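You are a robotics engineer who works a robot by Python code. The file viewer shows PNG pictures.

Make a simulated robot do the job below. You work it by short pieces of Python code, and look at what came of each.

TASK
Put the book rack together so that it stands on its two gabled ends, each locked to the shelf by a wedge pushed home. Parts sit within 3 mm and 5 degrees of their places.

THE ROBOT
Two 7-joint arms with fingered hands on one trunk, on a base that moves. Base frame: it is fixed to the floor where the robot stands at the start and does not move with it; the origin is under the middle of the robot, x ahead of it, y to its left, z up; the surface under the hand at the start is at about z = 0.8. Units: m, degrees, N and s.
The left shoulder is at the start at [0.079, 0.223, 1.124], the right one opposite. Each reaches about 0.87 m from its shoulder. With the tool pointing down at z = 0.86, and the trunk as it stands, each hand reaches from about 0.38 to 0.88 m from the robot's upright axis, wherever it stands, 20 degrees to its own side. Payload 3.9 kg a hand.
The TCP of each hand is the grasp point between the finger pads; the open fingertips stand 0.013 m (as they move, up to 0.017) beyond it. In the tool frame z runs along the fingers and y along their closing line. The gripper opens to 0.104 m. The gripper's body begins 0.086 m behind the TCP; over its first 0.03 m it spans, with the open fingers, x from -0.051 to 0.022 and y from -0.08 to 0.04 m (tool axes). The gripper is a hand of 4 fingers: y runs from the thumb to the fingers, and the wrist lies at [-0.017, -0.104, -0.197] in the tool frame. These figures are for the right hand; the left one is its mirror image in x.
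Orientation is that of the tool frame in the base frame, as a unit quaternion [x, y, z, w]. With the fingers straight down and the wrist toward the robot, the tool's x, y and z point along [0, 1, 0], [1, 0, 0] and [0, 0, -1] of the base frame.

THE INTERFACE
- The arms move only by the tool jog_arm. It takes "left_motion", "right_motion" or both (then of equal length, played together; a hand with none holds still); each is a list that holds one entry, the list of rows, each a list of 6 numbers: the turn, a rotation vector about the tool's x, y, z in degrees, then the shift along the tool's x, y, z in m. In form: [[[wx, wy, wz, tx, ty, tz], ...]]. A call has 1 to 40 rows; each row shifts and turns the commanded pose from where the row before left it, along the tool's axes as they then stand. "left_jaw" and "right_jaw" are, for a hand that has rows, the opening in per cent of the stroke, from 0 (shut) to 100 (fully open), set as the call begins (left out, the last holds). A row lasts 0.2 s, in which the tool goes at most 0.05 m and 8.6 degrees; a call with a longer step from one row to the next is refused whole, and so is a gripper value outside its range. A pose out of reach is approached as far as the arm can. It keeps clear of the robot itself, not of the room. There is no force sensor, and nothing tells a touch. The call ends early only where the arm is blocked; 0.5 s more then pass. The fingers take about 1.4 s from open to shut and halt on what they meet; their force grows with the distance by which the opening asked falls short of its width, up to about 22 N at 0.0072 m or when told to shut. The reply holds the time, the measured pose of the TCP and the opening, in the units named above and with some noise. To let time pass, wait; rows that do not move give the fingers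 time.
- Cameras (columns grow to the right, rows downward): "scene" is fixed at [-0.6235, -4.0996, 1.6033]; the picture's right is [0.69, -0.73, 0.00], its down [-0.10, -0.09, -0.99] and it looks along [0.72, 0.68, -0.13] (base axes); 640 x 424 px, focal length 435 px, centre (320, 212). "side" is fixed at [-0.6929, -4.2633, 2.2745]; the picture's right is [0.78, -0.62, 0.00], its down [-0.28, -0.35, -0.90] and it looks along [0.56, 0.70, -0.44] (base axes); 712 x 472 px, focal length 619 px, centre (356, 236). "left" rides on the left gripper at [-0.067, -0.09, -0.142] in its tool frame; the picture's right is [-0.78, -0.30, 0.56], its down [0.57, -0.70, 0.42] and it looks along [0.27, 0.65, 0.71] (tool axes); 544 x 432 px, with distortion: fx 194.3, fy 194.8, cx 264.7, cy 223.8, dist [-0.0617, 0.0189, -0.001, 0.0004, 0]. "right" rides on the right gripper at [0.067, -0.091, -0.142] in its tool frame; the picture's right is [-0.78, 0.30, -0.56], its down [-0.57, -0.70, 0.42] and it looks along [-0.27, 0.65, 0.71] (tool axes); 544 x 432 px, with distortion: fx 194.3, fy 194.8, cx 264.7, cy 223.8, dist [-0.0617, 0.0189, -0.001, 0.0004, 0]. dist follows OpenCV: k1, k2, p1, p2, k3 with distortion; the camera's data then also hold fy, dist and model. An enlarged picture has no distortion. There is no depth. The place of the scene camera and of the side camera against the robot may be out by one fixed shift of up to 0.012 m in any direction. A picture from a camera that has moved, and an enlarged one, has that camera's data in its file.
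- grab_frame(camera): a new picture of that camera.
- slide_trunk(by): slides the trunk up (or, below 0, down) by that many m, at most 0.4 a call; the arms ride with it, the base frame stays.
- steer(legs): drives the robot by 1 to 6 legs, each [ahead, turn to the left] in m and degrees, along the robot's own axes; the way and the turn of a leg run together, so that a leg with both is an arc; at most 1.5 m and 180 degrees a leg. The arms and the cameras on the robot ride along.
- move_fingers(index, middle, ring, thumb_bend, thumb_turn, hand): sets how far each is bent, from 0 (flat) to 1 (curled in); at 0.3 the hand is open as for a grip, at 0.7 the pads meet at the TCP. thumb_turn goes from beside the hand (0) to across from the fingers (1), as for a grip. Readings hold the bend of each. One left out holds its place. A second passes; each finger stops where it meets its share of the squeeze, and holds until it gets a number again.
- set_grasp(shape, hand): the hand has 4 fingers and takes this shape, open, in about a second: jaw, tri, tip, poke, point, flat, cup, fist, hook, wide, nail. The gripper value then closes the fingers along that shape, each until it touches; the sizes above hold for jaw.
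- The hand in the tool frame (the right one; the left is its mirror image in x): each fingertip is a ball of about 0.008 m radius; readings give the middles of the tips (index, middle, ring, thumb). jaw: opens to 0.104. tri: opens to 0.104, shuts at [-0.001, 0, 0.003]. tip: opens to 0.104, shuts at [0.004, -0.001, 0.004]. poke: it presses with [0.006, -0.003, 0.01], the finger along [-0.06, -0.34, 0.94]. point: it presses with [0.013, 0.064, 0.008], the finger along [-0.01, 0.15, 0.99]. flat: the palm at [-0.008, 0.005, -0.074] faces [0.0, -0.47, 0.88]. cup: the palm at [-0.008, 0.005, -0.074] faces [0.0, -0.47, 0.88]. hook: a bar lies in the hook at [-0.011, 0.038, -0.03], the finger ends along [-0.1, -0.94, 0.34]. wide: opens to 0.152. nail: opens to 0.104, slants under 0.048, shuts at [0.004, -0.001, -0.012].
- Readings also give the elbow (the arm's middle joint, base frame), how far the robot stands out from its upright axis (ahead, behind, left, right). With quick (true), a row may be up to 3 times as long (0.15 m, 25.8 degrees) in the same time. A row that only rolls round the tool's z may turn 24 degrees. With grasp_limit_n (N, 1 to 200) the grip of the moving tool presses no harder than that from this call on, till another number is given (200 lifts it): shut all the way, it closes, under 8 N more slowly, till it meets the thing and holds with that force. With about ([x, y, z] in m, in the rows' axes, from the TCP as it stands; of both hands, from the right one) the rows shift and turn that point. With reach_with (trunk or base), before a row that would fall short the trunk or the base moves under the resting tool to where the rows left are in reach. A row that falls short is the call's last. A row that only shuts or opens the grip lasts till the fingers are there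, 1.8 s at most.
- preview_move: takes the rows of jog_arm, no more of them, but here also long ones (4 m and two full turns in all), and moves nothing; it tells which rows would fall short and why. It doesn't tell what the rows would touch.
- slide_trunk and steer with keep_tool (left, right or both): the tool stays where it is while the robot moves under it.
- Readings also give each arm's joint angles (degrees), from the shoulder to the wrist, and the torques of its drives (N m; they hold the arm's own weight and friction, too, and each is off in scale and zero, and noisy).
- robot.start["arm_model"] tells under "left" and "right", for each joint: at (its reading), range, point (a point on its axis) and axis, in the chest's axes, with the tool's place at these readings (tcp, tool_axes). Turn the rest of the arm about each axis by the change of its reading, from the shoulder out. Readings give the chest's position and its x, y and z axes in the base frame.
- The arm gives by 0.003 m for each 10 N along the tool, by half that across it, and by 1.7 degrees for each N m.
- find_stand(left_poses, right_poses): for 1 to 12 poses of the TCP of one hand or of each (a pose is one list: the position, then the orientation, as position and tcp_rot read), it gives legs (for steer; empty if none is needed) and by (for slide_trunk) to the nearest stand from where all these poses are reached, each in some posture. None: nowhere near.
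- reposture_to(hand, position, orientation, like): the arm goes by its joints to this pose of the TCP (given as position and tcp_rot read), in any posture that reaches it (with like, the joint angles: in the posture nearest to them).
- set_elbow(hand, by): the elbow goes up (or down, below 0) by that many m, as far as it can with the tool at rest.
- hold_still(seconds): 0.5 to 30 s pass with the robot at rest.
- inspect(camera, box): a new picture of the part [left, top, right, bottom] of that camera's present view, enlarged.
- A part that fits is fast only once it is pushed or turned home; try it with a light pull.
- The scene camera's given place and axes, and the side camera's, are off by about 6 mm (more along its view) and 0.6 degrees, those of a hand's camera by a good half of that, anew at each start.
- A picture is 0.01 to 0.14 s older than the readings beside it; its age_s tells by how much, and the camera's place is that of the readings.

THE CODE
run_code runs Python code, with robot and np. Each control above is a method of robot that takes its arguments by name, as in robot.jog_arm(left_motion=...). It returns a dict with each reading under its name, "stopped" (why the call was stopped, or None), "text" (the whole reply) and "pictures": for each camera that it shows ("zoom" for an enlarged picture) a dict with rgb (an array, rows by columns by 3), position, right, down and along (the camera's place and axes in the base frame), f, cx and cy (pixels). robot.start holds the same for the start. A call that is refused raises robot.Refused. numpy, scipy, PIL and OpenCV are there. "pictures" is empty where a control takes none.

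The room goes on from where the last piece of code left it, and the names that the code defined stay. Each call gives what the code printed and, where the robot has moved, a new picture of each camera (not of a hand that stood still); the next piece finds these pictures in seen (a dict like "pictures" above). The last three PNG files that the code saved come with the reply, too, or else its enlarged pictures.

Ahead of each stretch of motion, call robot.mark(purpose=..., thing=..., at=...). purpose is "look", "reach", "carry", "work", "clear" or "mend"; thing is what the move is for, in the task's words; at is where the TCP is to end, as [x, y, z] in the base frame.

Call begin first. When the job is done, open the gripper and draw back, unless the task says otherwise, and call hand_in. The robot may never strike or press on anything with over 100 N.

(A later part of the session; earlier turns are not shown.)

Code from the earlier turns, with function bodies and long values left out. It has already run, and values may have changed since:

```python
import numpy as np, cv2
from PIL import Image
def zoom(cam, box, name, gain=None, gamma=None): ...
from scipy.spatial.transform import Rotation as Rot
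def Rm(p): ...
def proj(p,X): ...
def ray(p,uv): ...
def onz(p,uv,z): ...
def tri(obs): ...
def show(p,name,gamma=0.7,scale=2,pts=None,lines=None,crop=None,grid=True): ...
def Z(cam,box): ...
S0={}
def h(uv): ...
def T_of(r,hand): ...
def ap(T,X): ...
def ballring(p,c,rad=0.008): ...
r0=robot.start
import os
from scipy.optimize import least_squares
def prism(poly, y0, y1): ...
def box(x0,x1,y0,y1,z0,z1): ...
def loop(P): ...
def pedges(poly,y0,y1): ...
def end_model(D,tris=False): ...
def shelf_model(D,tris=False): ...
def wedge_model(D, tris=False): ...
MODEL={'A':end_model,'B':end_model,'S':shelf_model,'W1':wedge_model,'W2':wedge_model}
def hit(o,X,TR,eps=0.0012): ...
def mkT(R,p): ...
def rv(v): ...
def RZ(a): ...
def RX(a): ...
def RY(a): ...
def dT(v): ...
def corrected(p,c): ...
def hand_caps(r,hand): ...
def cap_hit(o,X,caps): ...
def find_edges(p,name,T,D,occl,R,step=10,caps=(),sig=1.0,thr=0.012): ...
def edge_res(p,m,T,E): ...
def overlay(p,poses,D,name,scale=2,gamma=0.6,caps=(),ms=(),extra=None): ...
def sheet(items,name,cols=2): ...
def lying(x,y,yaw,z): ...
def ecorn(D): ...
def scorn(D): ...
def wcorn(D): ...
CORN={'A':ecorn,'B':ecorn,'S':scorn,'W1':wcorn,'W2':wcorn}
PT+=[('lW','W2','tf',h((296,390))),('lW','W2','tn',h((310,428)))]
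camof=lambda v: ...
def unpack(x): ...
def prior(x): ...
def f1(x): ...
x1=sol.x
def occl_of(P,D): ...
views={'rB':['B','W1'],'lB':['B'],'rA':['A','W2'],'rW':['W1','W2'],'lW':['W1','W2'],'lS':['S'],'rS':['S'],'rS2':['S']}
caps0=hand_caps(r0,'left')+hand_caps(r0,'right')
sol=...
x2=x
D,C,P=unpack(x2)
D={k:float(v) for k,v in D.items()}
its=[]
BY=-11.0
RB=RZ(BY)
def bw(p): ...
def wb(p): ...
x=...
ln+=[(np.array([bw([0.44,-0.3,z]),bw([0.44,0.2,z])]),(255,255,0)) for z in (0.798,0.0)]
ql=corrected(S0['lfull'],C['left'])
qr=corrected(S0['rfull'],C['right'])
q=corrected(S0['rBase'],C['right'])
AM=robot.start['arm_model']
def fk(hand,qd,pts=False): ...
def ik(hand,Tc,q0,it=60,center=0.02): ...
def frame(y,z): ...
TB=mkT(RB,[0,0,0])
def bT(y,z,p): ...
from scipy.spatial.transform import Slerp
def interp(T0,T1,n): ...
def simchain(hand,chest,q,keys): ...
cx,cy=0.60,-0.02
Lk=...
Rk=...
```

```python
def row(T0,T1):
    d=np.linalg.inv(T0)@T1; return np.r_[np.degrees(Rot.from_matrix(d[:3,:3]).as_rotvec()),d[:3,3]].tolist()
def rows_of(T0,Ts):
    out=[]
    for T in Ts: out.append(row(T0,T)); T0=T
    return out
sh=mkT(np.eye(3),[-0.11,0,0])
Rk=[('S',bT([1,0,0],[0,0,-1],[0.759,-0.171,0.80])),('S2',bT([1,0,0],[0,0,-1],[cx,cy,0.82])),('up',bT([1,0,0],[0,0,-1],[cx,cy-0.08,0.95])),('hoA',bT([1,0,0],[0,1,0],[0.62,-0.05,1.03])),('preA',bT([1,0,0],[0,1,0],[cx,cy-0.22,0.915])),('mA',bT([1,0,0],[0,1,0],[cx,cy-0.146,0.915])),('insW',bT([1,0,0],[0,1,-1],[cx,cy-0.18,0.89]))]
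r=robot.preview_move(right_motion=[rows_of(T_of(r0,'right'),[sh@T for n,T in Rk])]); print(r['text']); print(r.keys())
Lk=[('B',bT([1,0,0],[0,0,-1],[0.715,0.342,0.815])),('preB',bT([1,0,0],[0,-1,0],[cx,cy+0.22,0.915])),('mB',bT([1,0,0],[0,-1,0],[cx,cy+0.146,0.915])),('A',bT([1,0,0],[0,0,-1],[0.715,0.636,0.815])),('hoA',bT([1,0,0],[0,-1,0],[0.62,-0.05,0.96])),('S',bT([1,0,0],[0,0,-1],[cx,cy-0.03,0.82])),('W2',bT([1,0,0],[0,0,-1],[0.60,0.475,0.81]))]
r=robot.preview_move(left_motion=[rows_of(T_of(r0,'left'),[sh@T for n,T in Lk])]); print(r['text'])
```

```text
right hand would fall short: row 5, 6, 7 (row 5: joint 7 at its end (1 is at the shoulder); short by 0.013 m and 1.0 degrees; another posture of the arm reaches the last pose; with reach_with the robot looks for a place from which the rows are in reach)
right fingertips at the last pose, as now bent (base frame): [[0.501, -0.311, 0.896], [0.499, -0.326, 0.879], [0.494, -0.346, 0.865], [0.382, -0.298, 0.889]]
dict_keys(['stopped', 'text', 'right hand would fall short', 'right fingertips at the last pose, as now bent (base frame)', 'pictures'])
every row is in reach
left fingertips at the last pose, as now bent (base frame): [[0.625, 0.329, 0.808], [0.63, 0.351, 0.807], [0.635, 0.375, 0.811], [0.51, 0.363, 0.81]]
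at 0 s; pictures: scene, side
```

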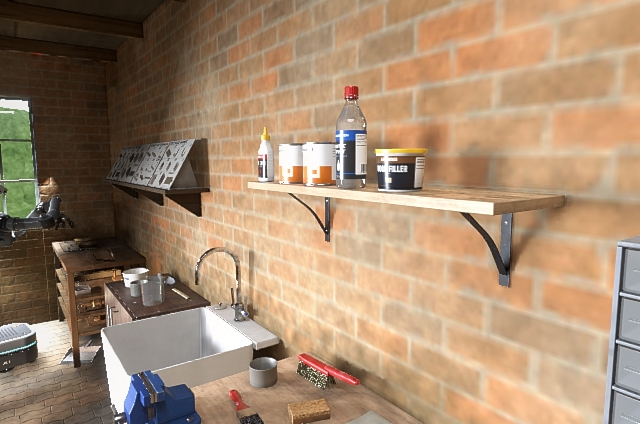

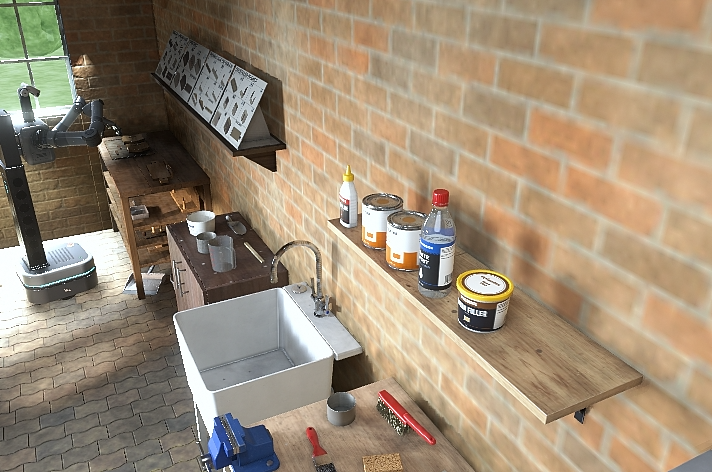

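```python
LOG=[]
def rec(r,quiet=False):
    global cur
    cur=r; LOG.append({k:v for k,v in r.items() if k!='pictures'})
    if not quiet:
        print('t',r['clock'],'stopped',r['stopped'])
        for hd in('left','right'): print(' ',hd,r[hd+'_position'],r[hd+'_tcp_rot'],'w',r[hd+'_gripper_width'],r[hd+'_bend'],r[hd+'_joint angles'])
    return r
robot.mark(purpose='reach',thing='shelf',at=[0.713,-0.313,0.95])
r=rec(robot.steer(legs=[[0.11,0]])); print(r['text']); print(r['pictures'].keys())
r1=r
S1={}
S1['rB']=Z('right',[20,110,160,225]); S1['lB']=Z('left',[200,160,340,275]); S1['lS']=Z('left',[430,20,544,130]); S1['rS']=Z('right',[190,225,340,400])
its=[]
for v,p in S1.items():
    overlay(corrected(p,C[camof(v)]),P,D,'t.png',scale=1.3); its.append(np.array(Image.open('t.png').resize((707,565))))
os.remove('t.png'); sheet(its,'a.png')
```

```text
t 1.8 stopped None
  left [0.6485, 0.2764, 1.0036] [0.707, 0.707, -0.001, 0.0] w 0.1036 [0.3, 0.3, 0.3, 0.3, 0.98] [25.4, 43.6, -2.2, 127.7, 40.4, -105.4, 33.3]
  right [0.6061, -0.0931, 1.047] [0.707, 0.707, 0.0, 0.0] w 0.1037 [0.3, 0.3, 0.3, 0.3, 0.98] [71.4, 65.4, -41.6, 117.3, -112.1, 94.0, -118.6]
clock: 1.8
left_position: [0.6485, 0.2764, 1.0036]
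left_tcp_rot: [0.707, 0.707, -0.001, 0.0]
left_gripper_width: 0.1036
left_shape: jaw
left_bend: [0.3, 0.3, 0.3, 0.3, 0.98]
left_fingertips: [[-0.0123, 0.0587, 0.0033], [0.0115, 0.06, 0.0041], [0.0354, 0.0593, 0.0003], [0.0002, -0.0595, 0.0011]]
left_joint angles: [25.4, 43.6, -2.2, 127.7, 40.4, -105.4, 33.3]
left_joint torques: [13.0, 8.24, 4.12, 5.27, -0.9, 0.81, 0.07]
left_elbow: [0.3259, 0.41, 0.9509]
right_position: [0.6061, -0.0931, 1.047]
right_tcp_rot: [0.707, 0.707, 0.0, 0.0]
right_gripper_width: 0.1037
right_shape: jaw
right_bend: [0.3, 0.3, 0.3, 0.3, 0.98]
right_fingertips: [[0.0122, 0.0586, 0.0031], [-0.0112, 0.0597, 0.0046], [-0.0354, 0.06, -0.0004], [-0.0006, -0.0603, 0.0009]]
right_joint angles: [71.4, 65.4, -41.6, 117.3, -112.1, 94.0, -118.6]
right_joint torques: [13.75, 4.62, 8.1, -0.98, -0.01, -0.48, 0.08]
right_elbow: [0.4018, -0.428, 1.1529]
trunk travel left (down, up): [-0.575, 0.365]
robot x, y, heading: [0.1097, 0.0027, 0.1]
stands out: [0.616, 0.235, 0.488, 0.498]
chest position: [0.1093, 0.0001, 1.1215]
chest axes: [[1.0, -0.0001, 0.0006], [0.0001, 1.0, 0.0], [-0.0006, 0.0, 1.0]]
dict_keys([])
at 2 s; pictures: scene, right, left, side, a.png
```

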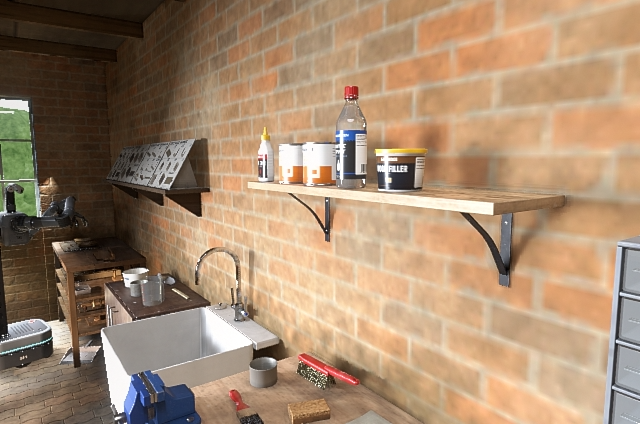

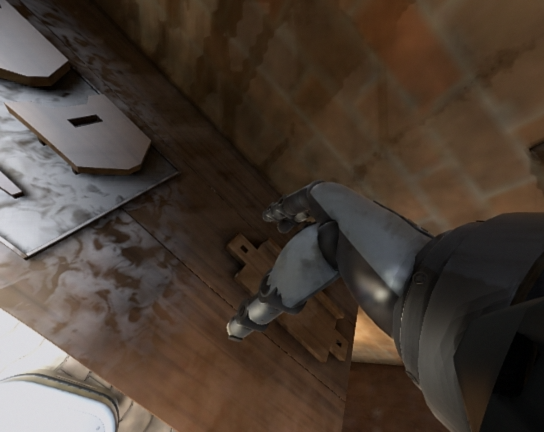

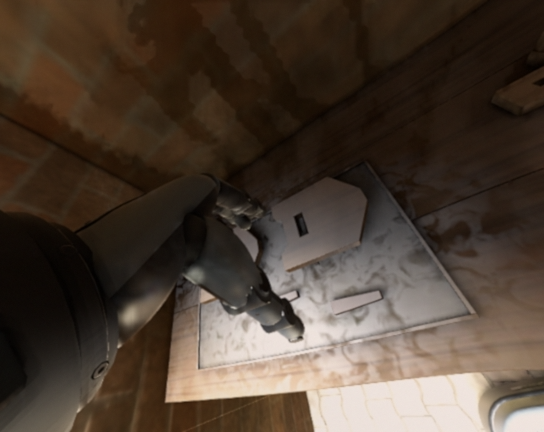

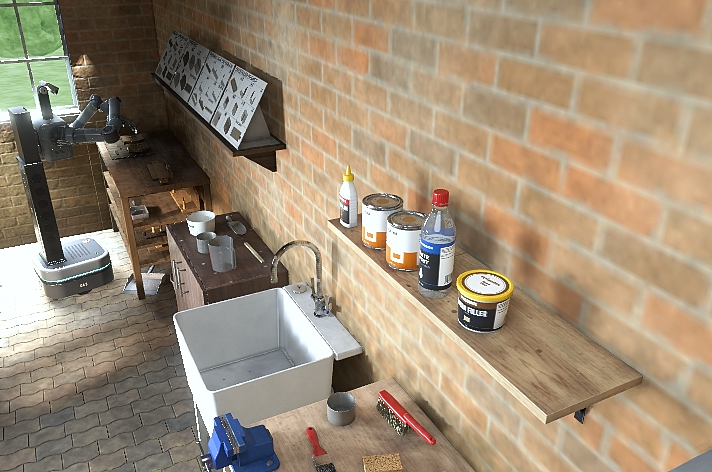

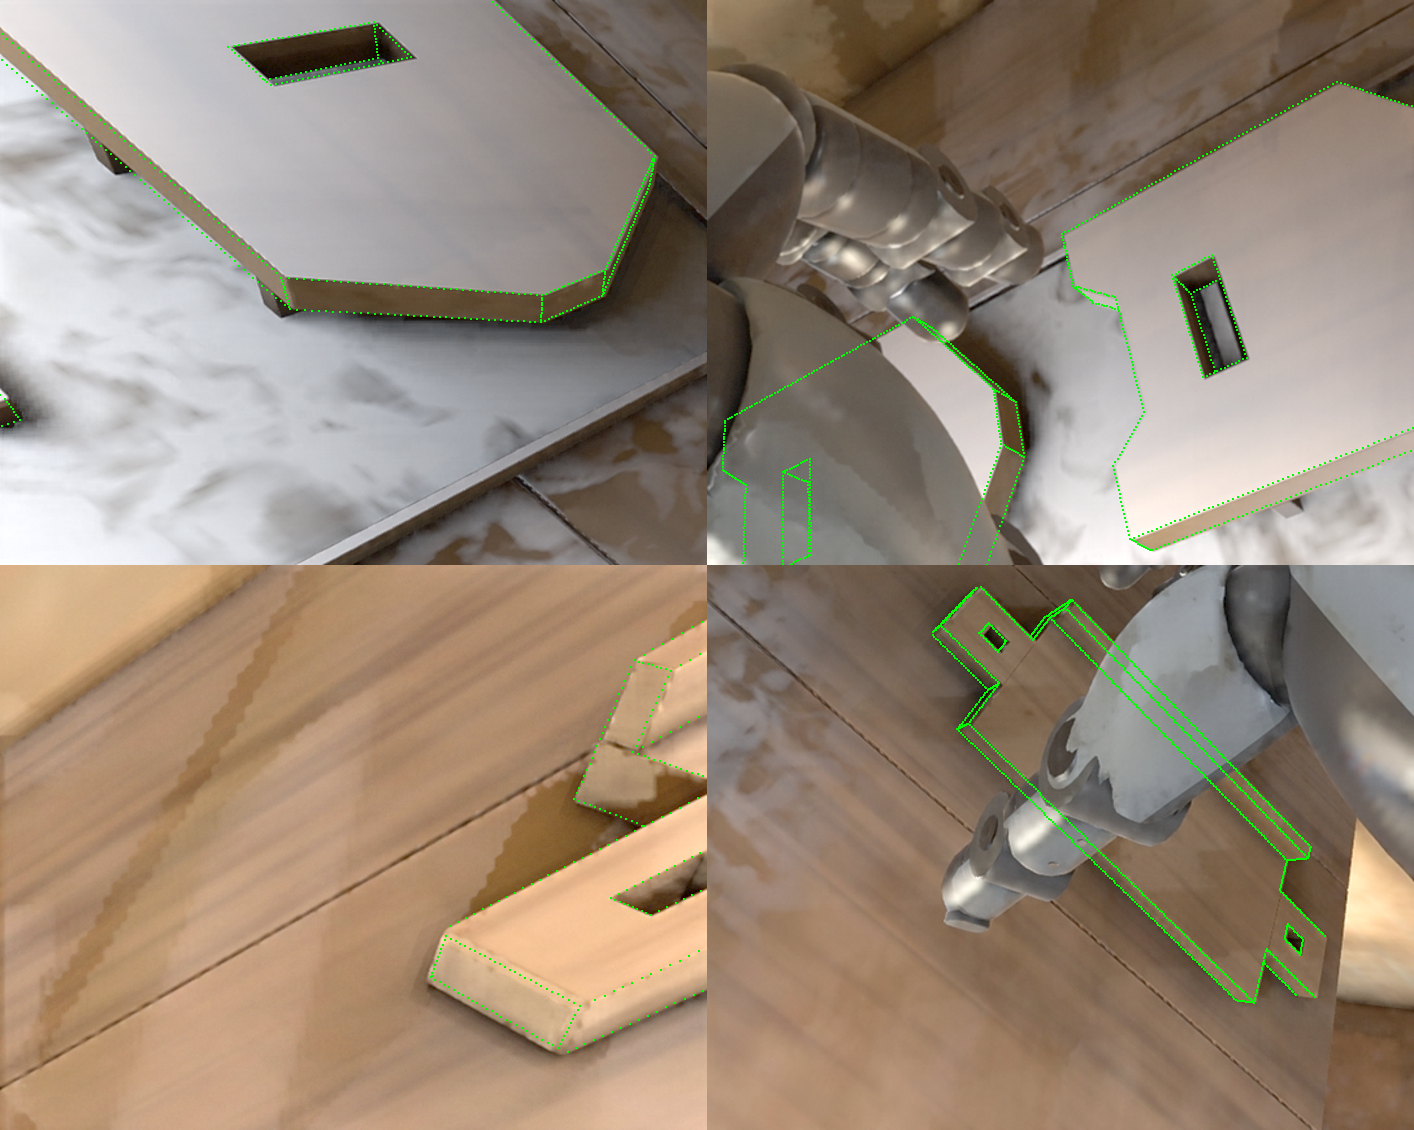

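```python
for hd in('left','right'): print(S1[hd[0]+'B']['position']-S0[hd[0]+'B']['position'], S1[hd[0]+'B']['along'],S0[hd[0]+'B']['along'])
def chest_of(r): return mkT(Rot.from_matrix(np.array(r['chest axes']).T).as_matrix(),r['chest position'])
def quat(T): return Rot.from_matrix(T[:3,:3]).as_quat().tolist()
Tpre=P['S']@mkT(frame([1,0,0],[0,0,-1]),[0,0.004,0.12])
ql_,e,el=ik('right',np.linalg.inv(chest_of(cur))@Tpre,[35,45,-35,105,40,-75,35]); print(ql_,e,el)
robot.mark(purpose='reach',thing='shelf',at=Tpre[:3,3].tolist())
r=rec(robot.reposture_to(hand='right',position=Tpre[:3,3].tolist(),orientation=quat(Tpre),like=ql_.tolist()))
r=rec(robot.set_grasp(shape='wide',hand='right')); print(r['right_fingertips'])
robot.mark(purpose='reach',thing='first gabled end',at=[0.767,0.2,0.815])
r=rec(robot.set_grasp(shape='wide',hand='left')); print(r['left_fingertips'],r['chest position'])
```

```text
[ 0.1102  0.0003 -0.0007] [ 0.6486  0.2654 -0.7134] [ 0.6487  0.2663 -0.7129]
[ 0.1106 -0.0009  0.0007] [ 0.6484 -0.2651 -0.7136] [ 0.6487 -0.2646 -0.7135]
[ 33.7817  72.1534 -32.7211 116.0434  47.3467 -76.0583  60.2057] 6.160832149966148e-16 [ 0.2017 -0.4793 -0.0583]
t 7.7 stopped None
  left [0.649, 0.277, 1.0039] [0.707, 0.707, -0.001, 0.0] w 0.1036 [0.3, 0.3, 0.3, 0.3, 0.98] [25.6, 43.7, -2.1, 127.7, 40.5, -105.5, 33.3]
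  right [0.714, -0.3089, 0.9252] [0.784, 0.62, 0.003, -0.001] w 0.1038 [0.3, 0.3, 0.3, 0.3, 0.98] [32.5, 71.1, -30.9, 116.1, 46.8, -76.8, 59.5]
t 8.6 stopped None
  left [0.649, 0.2771, 1.0037] [0.707, 0.707, -0.001, -0.001] w 0.1036 [0.3, 0.3, 0.3, 0.3, 0.98] [25.6, 43.7, -2.1, 127.7, 40.5, -105.5, 33.3]
  right [0.7139, -0.309, 0.9252] [0.784, 0.621, 0.002, -0.001] w 0.1417 [0.14, 0.18, 0.16, 0.0, 0.96] [32.5, 71.1, -30.9, 116.2, 46.7, -76.8, 59.4]
[[0.0156, 0.0827, -0.0121], [-0.0109, 0.0808, -0.0115], [-0.0374, 0.0792, -0.0131], [-0.0007, -0.083, -0.0129]]
t 9.6 stopped None
  left [0.649, 0.2771, 1.0038] [0.707, 0.707, -0.001, 0.0] w 0.1498 [0.15, 0.16, 0.16, 0.0, 0.96] [25.6, 43.7, -2.1, 127.7, 40.5, -105.5, 33.3]
  right [0.7139, -0.309, 0.9252] [0.784, 0.621, 0.002, -0.001] w 0.1514 [0.14, 0.16, 0.12, 0.0, 0.96] [32.5, 71.1, -30.9, 116.2, 46.7, -76.8, 59.4]
[[-0.0146, 0.0818, -0.0137], [0.0105, 0.0821, -0.012], [0.0375, 0.0788, -0.013], [-0.0003, -0.0835, -0.0138]] [0.111, 0.001, 1.1203]
at 10 s; pictures: scene, right, left, side
```

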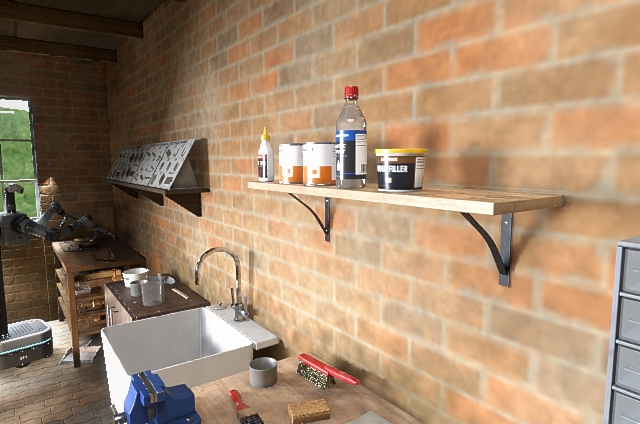

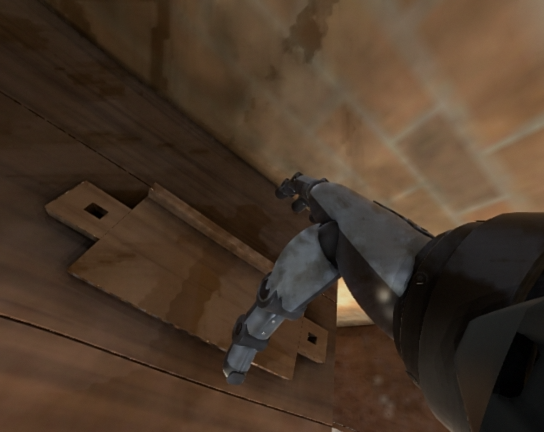

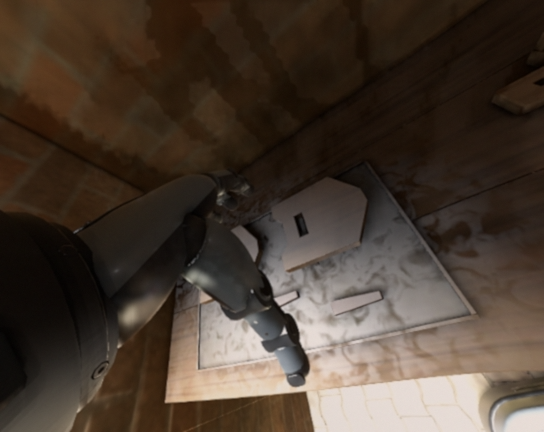

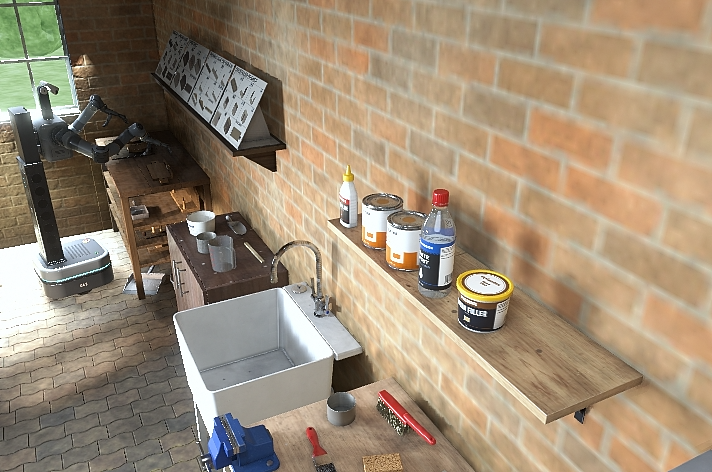

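```python
r2=cur
print(r2['right_fingertips'])
q=corrected(S0['s2'],C['side'])
p=Z('side',[108,112,178,172]); S2={'sH':p}; qq=corrected(p,C['side'])
tips=np.r_[ap(T_of(cur,'right'),cur['right_fingertips']),ap(T_of(cur,'left'),cur['left_fingertips'])]
show(qq,'a.png',lines=[ballring(qq,c) for c in tips],gamma=0.6)
p=Z('scene',[45,195,125,250]); show(p,'b.png',gamma=0.5)
S2['rS']=Z('right',[35,170,185,300]); S2['rS2']=Z('right',[235,285,340,390]); S2['rS3']=Z('right',[120,180,290,370])
its=[]
for v in ['rS','rS2']:
    overlay(corrected(S2[v],C[camof(v)]),P,D,'t.png',scale=1.3); its.append(np.array(Image.open('t.png').resize((707,565))))
os.remove('t.png'); sheet(its,'c.png')
```

```text
[[0.014, 0.0827, -0.0141], [-0.0109, 0.0843, -0.0133], [-0.0365, 0.0842, -0.0163], [-0.0005, -0.0835, -0.0137]]
at 10 s; pictures: a.png, b.png, c.png
```

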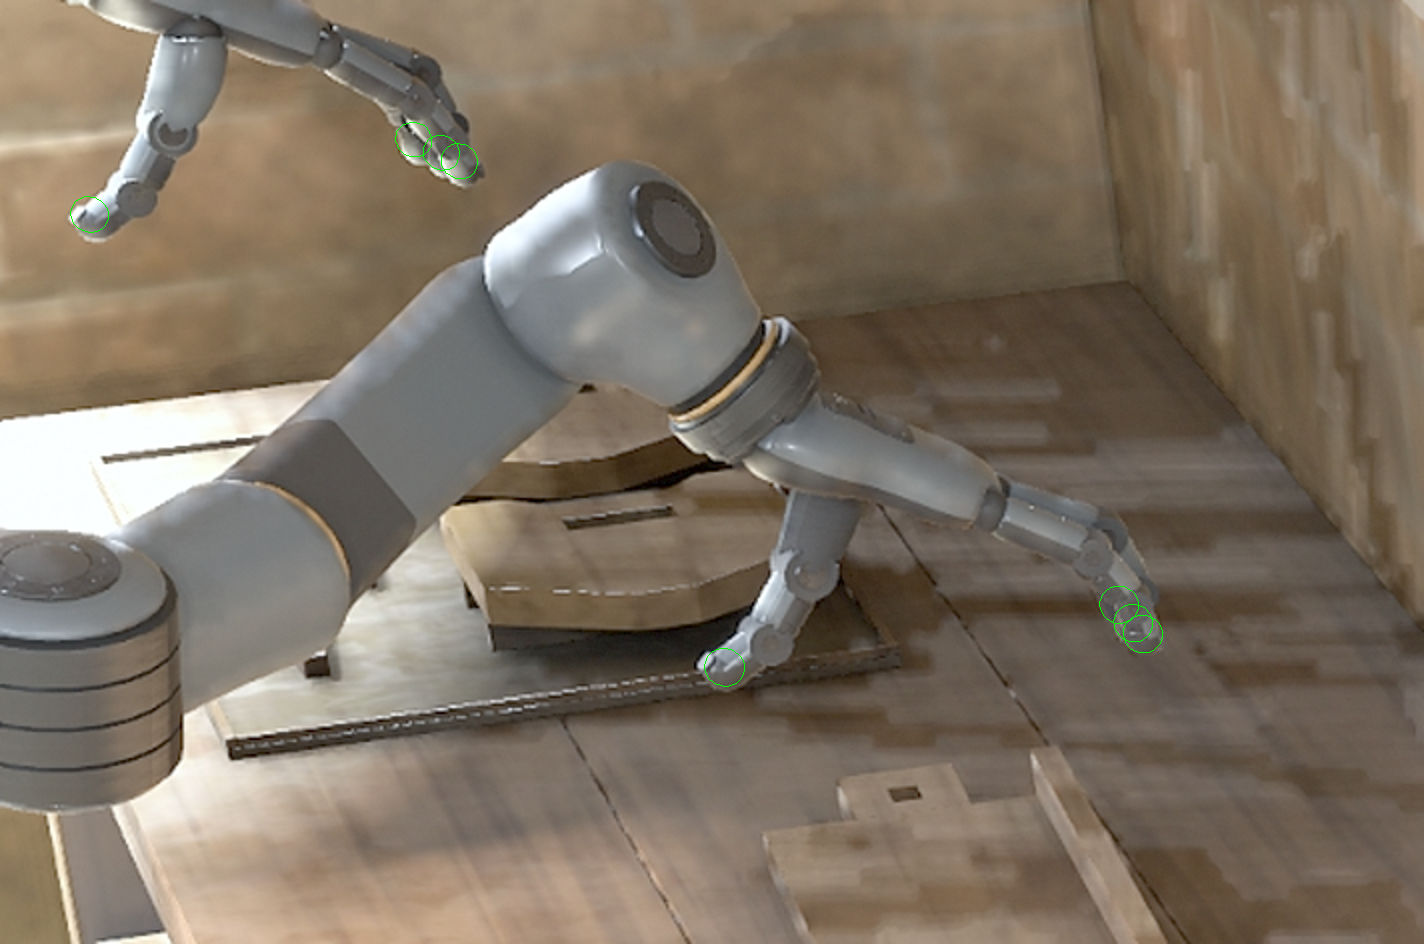

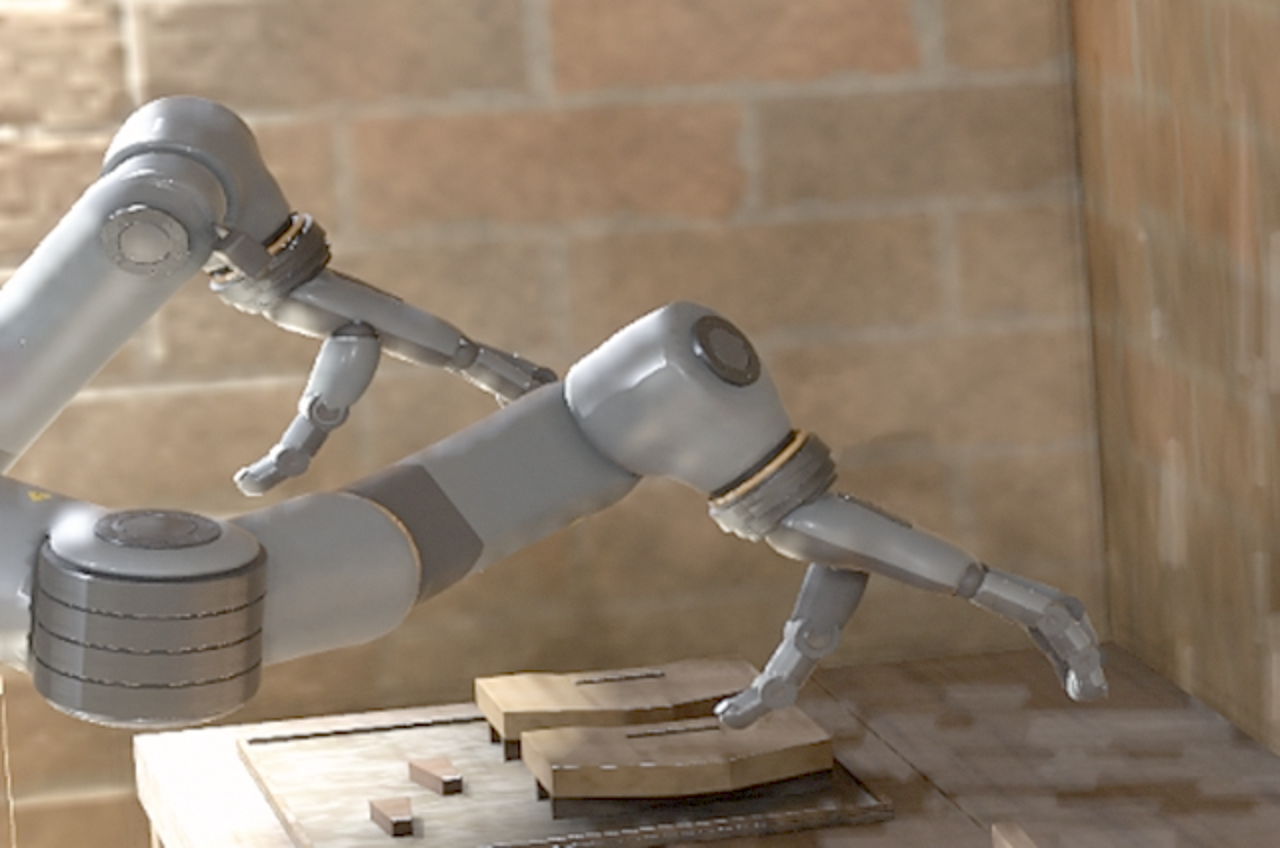

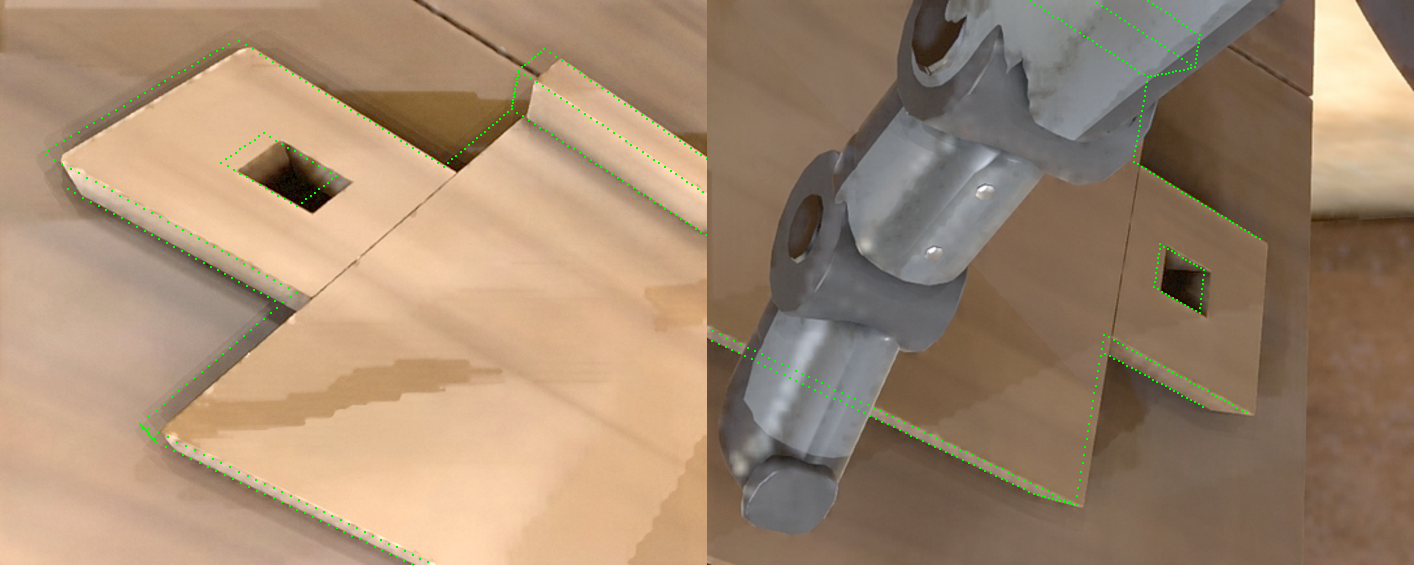

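```python
for r_,S_ in((r0,S0),(r1,S1),(r2,S2)):
    for k in('lB','rS'):
        if k in S_:
            T=T_of(r_,camof(k)); print(k,(S_[k]['position']-T[:3,3])@T[:3,:3])
print(seen['left']['position'],S1['lB']['position'],seen['right']['position'],S2['rS']['position'])
VIEWS=[]  # (picture, cam, group, objects, caps)
for v,obs in views.items(): VIEWS.append(dict(p=S0[v],cam=camof(v),g=camof(v)+'0',obs=obs,caps=caps0))
caps1=hand_caps(r1,'left')+hand_caps(r1,'right'); caps2=hand_caps(r2,'left')+hand_caps(r2,'right')
for v,obs in {'rB':['B'],'lB':['B','A'],'lS':['S'],'rS':['S']}.items(): VIEWS.append(dict(p=S1[v],cam=camof(v),g=camof(v)+'1',obs=obs,caps=caps1))
S2['lW']=Z('left',[270,250,400,340]); S2['lB']=Z('left',[260,165,380,280])
for v,obs in {'rS':['S'],'rS2':['S'],'rS3':['S'],'lW':['W1','W2','B'],'lB':['B']}.items(): VIEWS.append(dict(p=S2[v],cam=camof(v),g=camof(v)+'2',obs=obs,caps=caps2))
PT2=[(S2['rS'],'right2','S',k,(a/1.3,b/1.3)) for k,(a,b) in [('Lh1n',(237,173)),('Lh1f',(281,141)),('Lh0f',(353,182)),('Lh0n',(313,213)),('Lsf',(457,173)),('Lsn',(310,299))]]
def gcorr(p,c,g):
    q=corrected(p,c); R=rv(g[:3]); q['position']=q['position']+g[3:]; q['right'],q['down'],q['along']=(R@Rm(q)).T; return q
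N0=len(x2); GX={}
def BA(x,Rs=(5,3),pts=()):
    groups=sorted(set(V['g'] for V in VIEWS)); xx=np.r_[x,np.concatenate([GX.get(g,np.zeros(6)) for g in groups])]
    def un(xx):
        D,C,P=unpack(xx[:N0]); return D,C,P,{g:xx[N0+6*i:N0+6*i+6] for i,g in enumerate(groups)}
    for R in Rs:
        D,C,P,G=un(xx); oc=occl_of(P,D)
        for V in VIEWS:
            q=gcorr(V['p'],C[V['cam']],G[V['g']]); V['ms']=[m for m in (find_edges(q,o,P[o],D,oc,abs(R),caps=V['caps']) for o in V['obs']) if m is not None] if R>0 else V.get('ms',[])
        def f(xx):
            D,C,P,G=un(xx); E={k:MODEL[k](D) for k in P}; r=[]
            for V in VIEWS:
                q=gcorr(V['p'],C[V['cam']],G[V['g']])
                for m in V['ms']:
                    e=edge_res(q,m,P[m['name']],E[m['name']])/0.6; r.append(0.6*np.sign(e)*np.sqrt(np.log1p(e*e)))
            for p,g,o,k,uv in pts: r.append((proj(gcorr(p,C[g.rstrip('0123456789')],G[g]),ap(P[o],CORN[o](D)[k]))[0]-uv)/1.5)
            for g in G.values(): r+=[g[:3]/0.0008,g[3:]/0.0006]
            return np.concatenate(r+[prior(xx[:N0]),0.25*f1(xx[:N0])[:2*len(PT)]])
        sol=least_squares(f,xx,x_scale=0.01,max_nfev=8); xx=sol.x
    D,C,P,G=un(xx); GX.update(G)
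    print({k:round(float(v)*1000,1) for k,v in D.items()}); print(C); print(xx[N0-18:N0]); print('tips',prior(xx[:N0])[-8:]); print({g:np.round(v*1000,1) for g,v in G.items()})
    return xx[:N0]
import time; t0=time.time()
x3=BA(x2,Rs=(-1,5,3),pts=PT2); D,C,P=unpack(x3); print(time.time()-t0)
```

```text
lB [-0.0682 -0.0922 -0.1432]
rS [ 0.0687 -0.0917 -0.142 ]
lB [-0.0669 -0.0907 -0.1415]
rS [ 0.0667 -0.091  -0.1424]
rS [ 0.0657 -0.091  -0.1433]
[0.5601 0.2105 1.1448] [0.558  0.2097 1.1453] [ 0.6401 -0.2248  1.0687] [ 0.6401 -0.2248  1.0687]
{'eW': 150.8, 'eH': 176.1, 'eHs': 135.8, 'ewt': 28.4, 'et': 17.7, 'ewf': 89.6, 'ehn': 18.2, 'ewn': 57.1, 'mw': 50.5, 'm0': 45.0, 'mh': 18.5, 'sL': 301.6, 'sW': 130.4, 'st': 17.9, 'tw': 49.9, 'tl': 62.1, 'hw': 12.8, 'h0': 16.2, 'h1': 35.8, 'lt': 11.5, 'lh': 22.1, 'tc': 1.4, 'w0': 10.9, 'w1': 20.7, 'wL': 73.9, 'wt': 11.7}
{'left': array([-0.0058,  0.0067,  0.0051, -0.002 ,  0.0013,  0.0028]), 'right': array([ 0.0002, -0.0003,  0.0024,  0.0018, -0.0002, -0.005 ]), 'side': array([ 0.0023, -0.0044, -0.0008, -0.0004,  0.0019, -0.0011])}
[  0.8333   0.5327 -11.1629   0.7896   0.3113 -11.0088   0.7126  -0.3152 -13.474    0.6134   0.2134 -11.5815   0.6765   0.3303  -6.8414   0.8264   0.8055
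   0.8073]
tips [ 0.0505 -0.1463  0.5457 -0.3471 -0.1009  0.2485  0.0258  0.1905]
{'left0': array([-0.8,  0.6, -0.3,  0.2,  0.3, -0. ]), 'left1': array([ 0.3, -0.5,  0.2,  0.6, -0.2,  0.1]), 'left2': array([ 0. , -0.2, -0.7, -0.6, -0.7,  0.4]), 'right0': array([ 0.2,  0.2, -0.3, -0. , -0.2,  0.1]), 'right1': array([ 0. ,  0.2,  0.8, -0.3,  0.3, -0.2]), 'right2': array([ 0.4, -0.5,  0.1,  0.4,  0.4, -0. ])}
47.591232776641846
at 10 s; pictures: 045_zoom.png, 046_zoom.png
```

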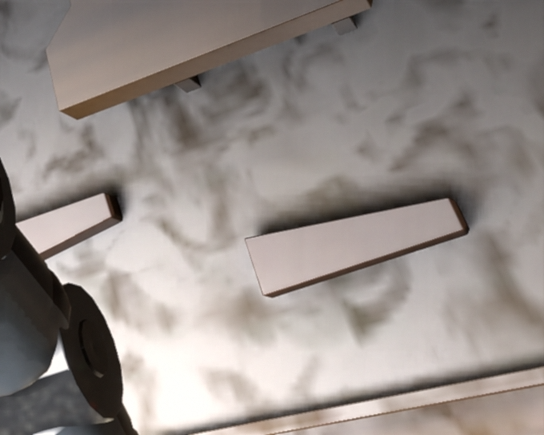

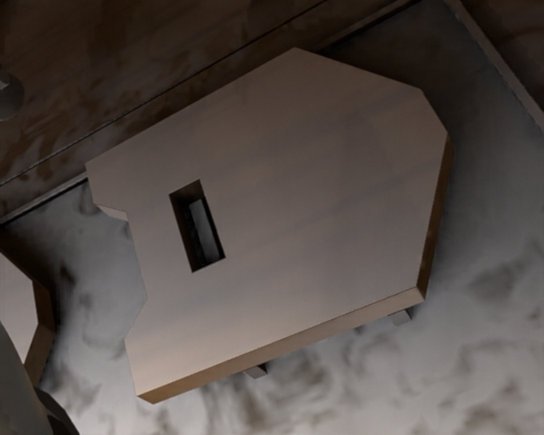

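```python
D={k:float(v) for k,v in D.items()}
ZB=0.7966
cx,cy=0.64,-0.06
def endgrip(Tend,up=0.0):  # left hand: fingers in mortise, thumb on gable top
    return Tend@mkT(frame([0,0,-1],[0,-1,0]),[0,0.007+up,0.123])
def upright(x,y,z=ZB): return TB@mkT(np.eye(3),[x,y,z])
Lk=[('preB',endgrip(P['B'],0.06)),('B',endgrip(P['B'])),('upB',endgrip(P['B'],0.1)),('stB',endgrip(upright(cx,cy+0.16))),('pin',endgrip(upright(cx,cy+0.16))@mkT(RX(-30),[0,0,-0.03])),('preA',endgrip(P['A'],0.1)),('A',endgrip(P['A'])),('upA',endgrip(P['A'],0.1)),('stA',endgrip(upright(cx,cy-0.23))),('S',bT([1,0,0],[0,0,-1],[cx,cy,0.83])),('W2',bT([1,0,0],[0,0,-1],[0.60,0.475,0.81]))]
Rk=[('S',bT([1,0,0],[0,0,-1],[0.759,-0.171,0.81])),('S2',bT([1,0,0],[0,0,-1],[cx,cy-0.07,0.85])),('pA',bT([0,1,0],[1,0,-1],[cx-0.04,cy-0.23,0.912])),('mA',bT([0,1,0],[1,0,-1],[cx-0.04,cy-0.16,0.912])),('insW',bT([1,0,0],[0,1,-1],[cx,cy-0.18,0.89])),('W1',bT([1,0,0],[0,0,-1],[0.56,0.345,0.81]))]
for bx,by,hd,cz in [(0.11,0.0,-11,1.1212),(0.15,0.0,0,1.1212)]:
    chest=mkT(RZ(hd),[bx,by,cz]); print(bx,by,hd,cz)
    simchain('left',chest,cur['left_joint angles'],Lk); simchain('right',chest,cur['right_joint angles'],Rk)
```

```text
0.11 0.0 -11 1.1212
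  left preB       [  74   62  -79   97   66 -106  139] err 0.0000 0.0000 elbow [0.4151 0.4324 1.1374]
  left B          [ 80  60 -95  95  70 -95 144] err 0.0000 0.0000 elbow [0.4266 0.4182 1.1496]
  left upB        [  96   65 -101   99   80  -99  141] err 0.0000 0.0000 elbow [0.4138 0.4183 1.2156]
  left stB        [ 54  76 -59 111 132 -50 115] err 0.0000 0.0000 elbow [0.3407 0.4923 1.1145]
  left pin        [ 66  77 -64 118 105 -67 142] err 0.0000 0.0000 elbow [0.3566 0.4827 1.1466]
  left preA       [ 77  80 -87  84  67 -89 113] err 0.0000 0.0000 elbow [0.3508 0.4832 1.1768]
  left A          [ 63  74 -81  80  60 -82 117] err 0.0000 0.0000 elbow [0.3606 0.4802 1.1244]
  left upA        [ 72  80 -80  84  64 -90 112] err 0.0000 0.0000 elbow [0.3497 0.4855 1.1653]
  left stA        [ 73  17 -72  85  87 -37 163] err 0.0000 0.0000 elbow [0.4765 0.2331 1.0541]
  left S          [ 82  32 -94 108  42 -77 106] err 0.0000 0.0000 elbow [0.4827 0.293  1.1133]
  left W2         [ 41 110 -79 119  45 -18  60] err 0.0000 0.0000 elbow [0.206  0.5225 1.2031]
  right S          [ 44  55 -55 101  36 -63  59] err 0.0000 0.0000 elbow [ 0.3741 -0.3981  1.016 ]
  right S2         [ 40  66 -57 129  32 -75  74] err 0.0000 0.0000 elbow [ 0.3381 -0.4361  1.0397]
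  right pA         [ 39 118 -74 128  12  21   7] err 0.0000 0.0000 elbow [ 0.1799 -0.4693  1.2363]
  right mA         [ 36 112 -67 134   3   9  17] err 0.0000 0.0000 elbow [ 0.2002 -0.4768  1.2159]
  right insW       [ 48 101 -82 113   4  16 132] err 0.0000 0.0000 elbow [ 0.2401 -0.4828  1.1763]
  right W1         [ 87 -19 -90  60  48 -80 105] err 0.0000 0.0000 elbow [ 0.415  -0.0147  1.0723]
0.15 0.0 0 1.1212
  left preB       [  84   50  -86   96   70 -105  142] err 0.0000 0.0000 elbow [0.4226 0.439  1.1519]
  left B          [  87   46 -100   94   73  -94  146] err 0.0000 0.0000 elbow [0.4338 0.4233 1.1576]
  left upB        [ 102   51 -104   98   85  -96  142] err 0.0000 0.0000 elbow [0.4198 0.4194 1.2315]
  left stB        [ 60  63 -63 112 124 -51 121] err 0.0000 0.0000 elbow [0.3435 0.5059 1.0929]
  left pin        [ 75  64 -71 117 104 -66 145] err 0.0000 0.0000 elbow [0.3665 0.4936 1.1481]
  left preA       [ 86  69 -94  86  68 -89 116] err 0.0000 0.0000 elbow [0.3536 0.498  1.186 ]
  left A          [ 71  63 -86  81  58 -85 119] err 0.0000 0.0000 elbow [0.3614 0.4972 1.1209]
  left upA        [ 80  69 -86  86  65 -92 114] err 0.0000 0.0000 elbow [0.3519 0.5019 1.1687]
  left stA        [ 79   3 -76  79  91 -35 162] err 0.0000 0.0000 elbow [0.4742 0.2308 1.0657]
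  left S          [ 90  18 -97 105  45 -74 108] err 0.0000 0.0000 elbow [0.4836 0.2881 1.1314]
  left W2         [ 52  99 -83 121  46 -26  55] err 0.0000 0.0000 elbow [0.1914 0.549  1.1731]
  right S          [ 21  75 -41 119  34 -61  68] err 0.0000 0.0000 elbow [ 0.3981 -0.4231  1.0484]
  right S2         [  7  82 -32 143  28 -73  80] err 0.0142 0.0142 elbow [ 0.3559 -0.4464  1.0701]
  right pA         [-41  42  44 142  96 -65 -92] err 0.0000 0.0869 elbow [ 0.1323 -0.3967  0.9709]
  right mA         [-35  33  33 143  78 -69 -82] err 0.1039 0.1039 elbow [ 0.1453 -0.3637  0.9251]
  right insW       [-23  34  31 131  78 -70  26] err 0.0000 0.0552 elbow [ 0.2026 -0.3635  0.9041]
  right W1         [  49  -15  -67   73    2 -101   90] err 0.0000 0.0350 elbow [ 0.4261 -0.0118  0.9398]
at 10 s; pictures: none, as the robot has not moved
```

```python
Tg=endgrip(P['B'])
robot.mark(purpose='reach',thing='first gabled end',at=Tg[:3,3].tolist())
r=rec(robot.steer(legs=[[0,-11]],keep_tool='right')); print(r['robot x, y, heading'],r['chest position'])
r=rec(robot.move_fingers(index=0.25,middle=0.25,ring=0.05,thumb_bend=0.22,hand='left')); print(r['left_fingertips'],r['left_shape'])
p=Z('scene',[55,200,105,233]); show(p,'a.png',gamma=0.5)
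p=Z('side',[98,112,148,145]); qq=corrected(p,C['side']); tips=ap(T_of(cur,'left'),cur['left_fingertips'])
show(qq,'b.png',lines=[ballring(qq,c) for c in tips],gamma=0.6)
```

```text
t 12.1 stopped None
  left [0.6911, 0.1707, 1.0031] [0.771, 0.637, 0.0, 0.0] w 0.1519 [0.14, 0.16, 0.12, 0.0, 0.96] [25.2, 43.7, -2.2, 127.9, 40.3, -105.3, 33.3]
  right [0.7137, -0.3071, 0.9259] [0.784, 0.621, 0.002, -0.001] w 0.1514 [0.14, 0.16, 0.12, 0.0, 0.96] [48.1, 54.1, -42.8, 106.3, 42.7, -79.0, 55.1]
[0.1111, -0.0017, -10.9] [0.1102, -0.0011, 1.1226]
t 13.4 stopped None
  left [0.691, 0.171, 1.0031] [0.771, 0.637, 0.0, -0.002] w 0.1216 [0.24, 0.24, 0.09, 0.09, 0.96] [25.3, 43.7, -2.2, 127.8, 40.3, -105.3, 33.3]
  right [0.7138, -0.3068, 0.926] [0.784, 0.621, 0.002, -0.001] w 0.1514 [0.14, 0.16, 0.12, 0.0, 0.96] [48.1, 54.2, -42.8, 106.4, 42.6, -79.0, 55.2]
[[-0.0127, 0.0688, -0.0033], [0.011, 0.0704, 0.0018], [0.0387, 0.0867, -0.0155], [-0.0027, -0.0668, -0.0007]] fingers
at 13 s; pictures: scene, left, side, a.png, b.png
```

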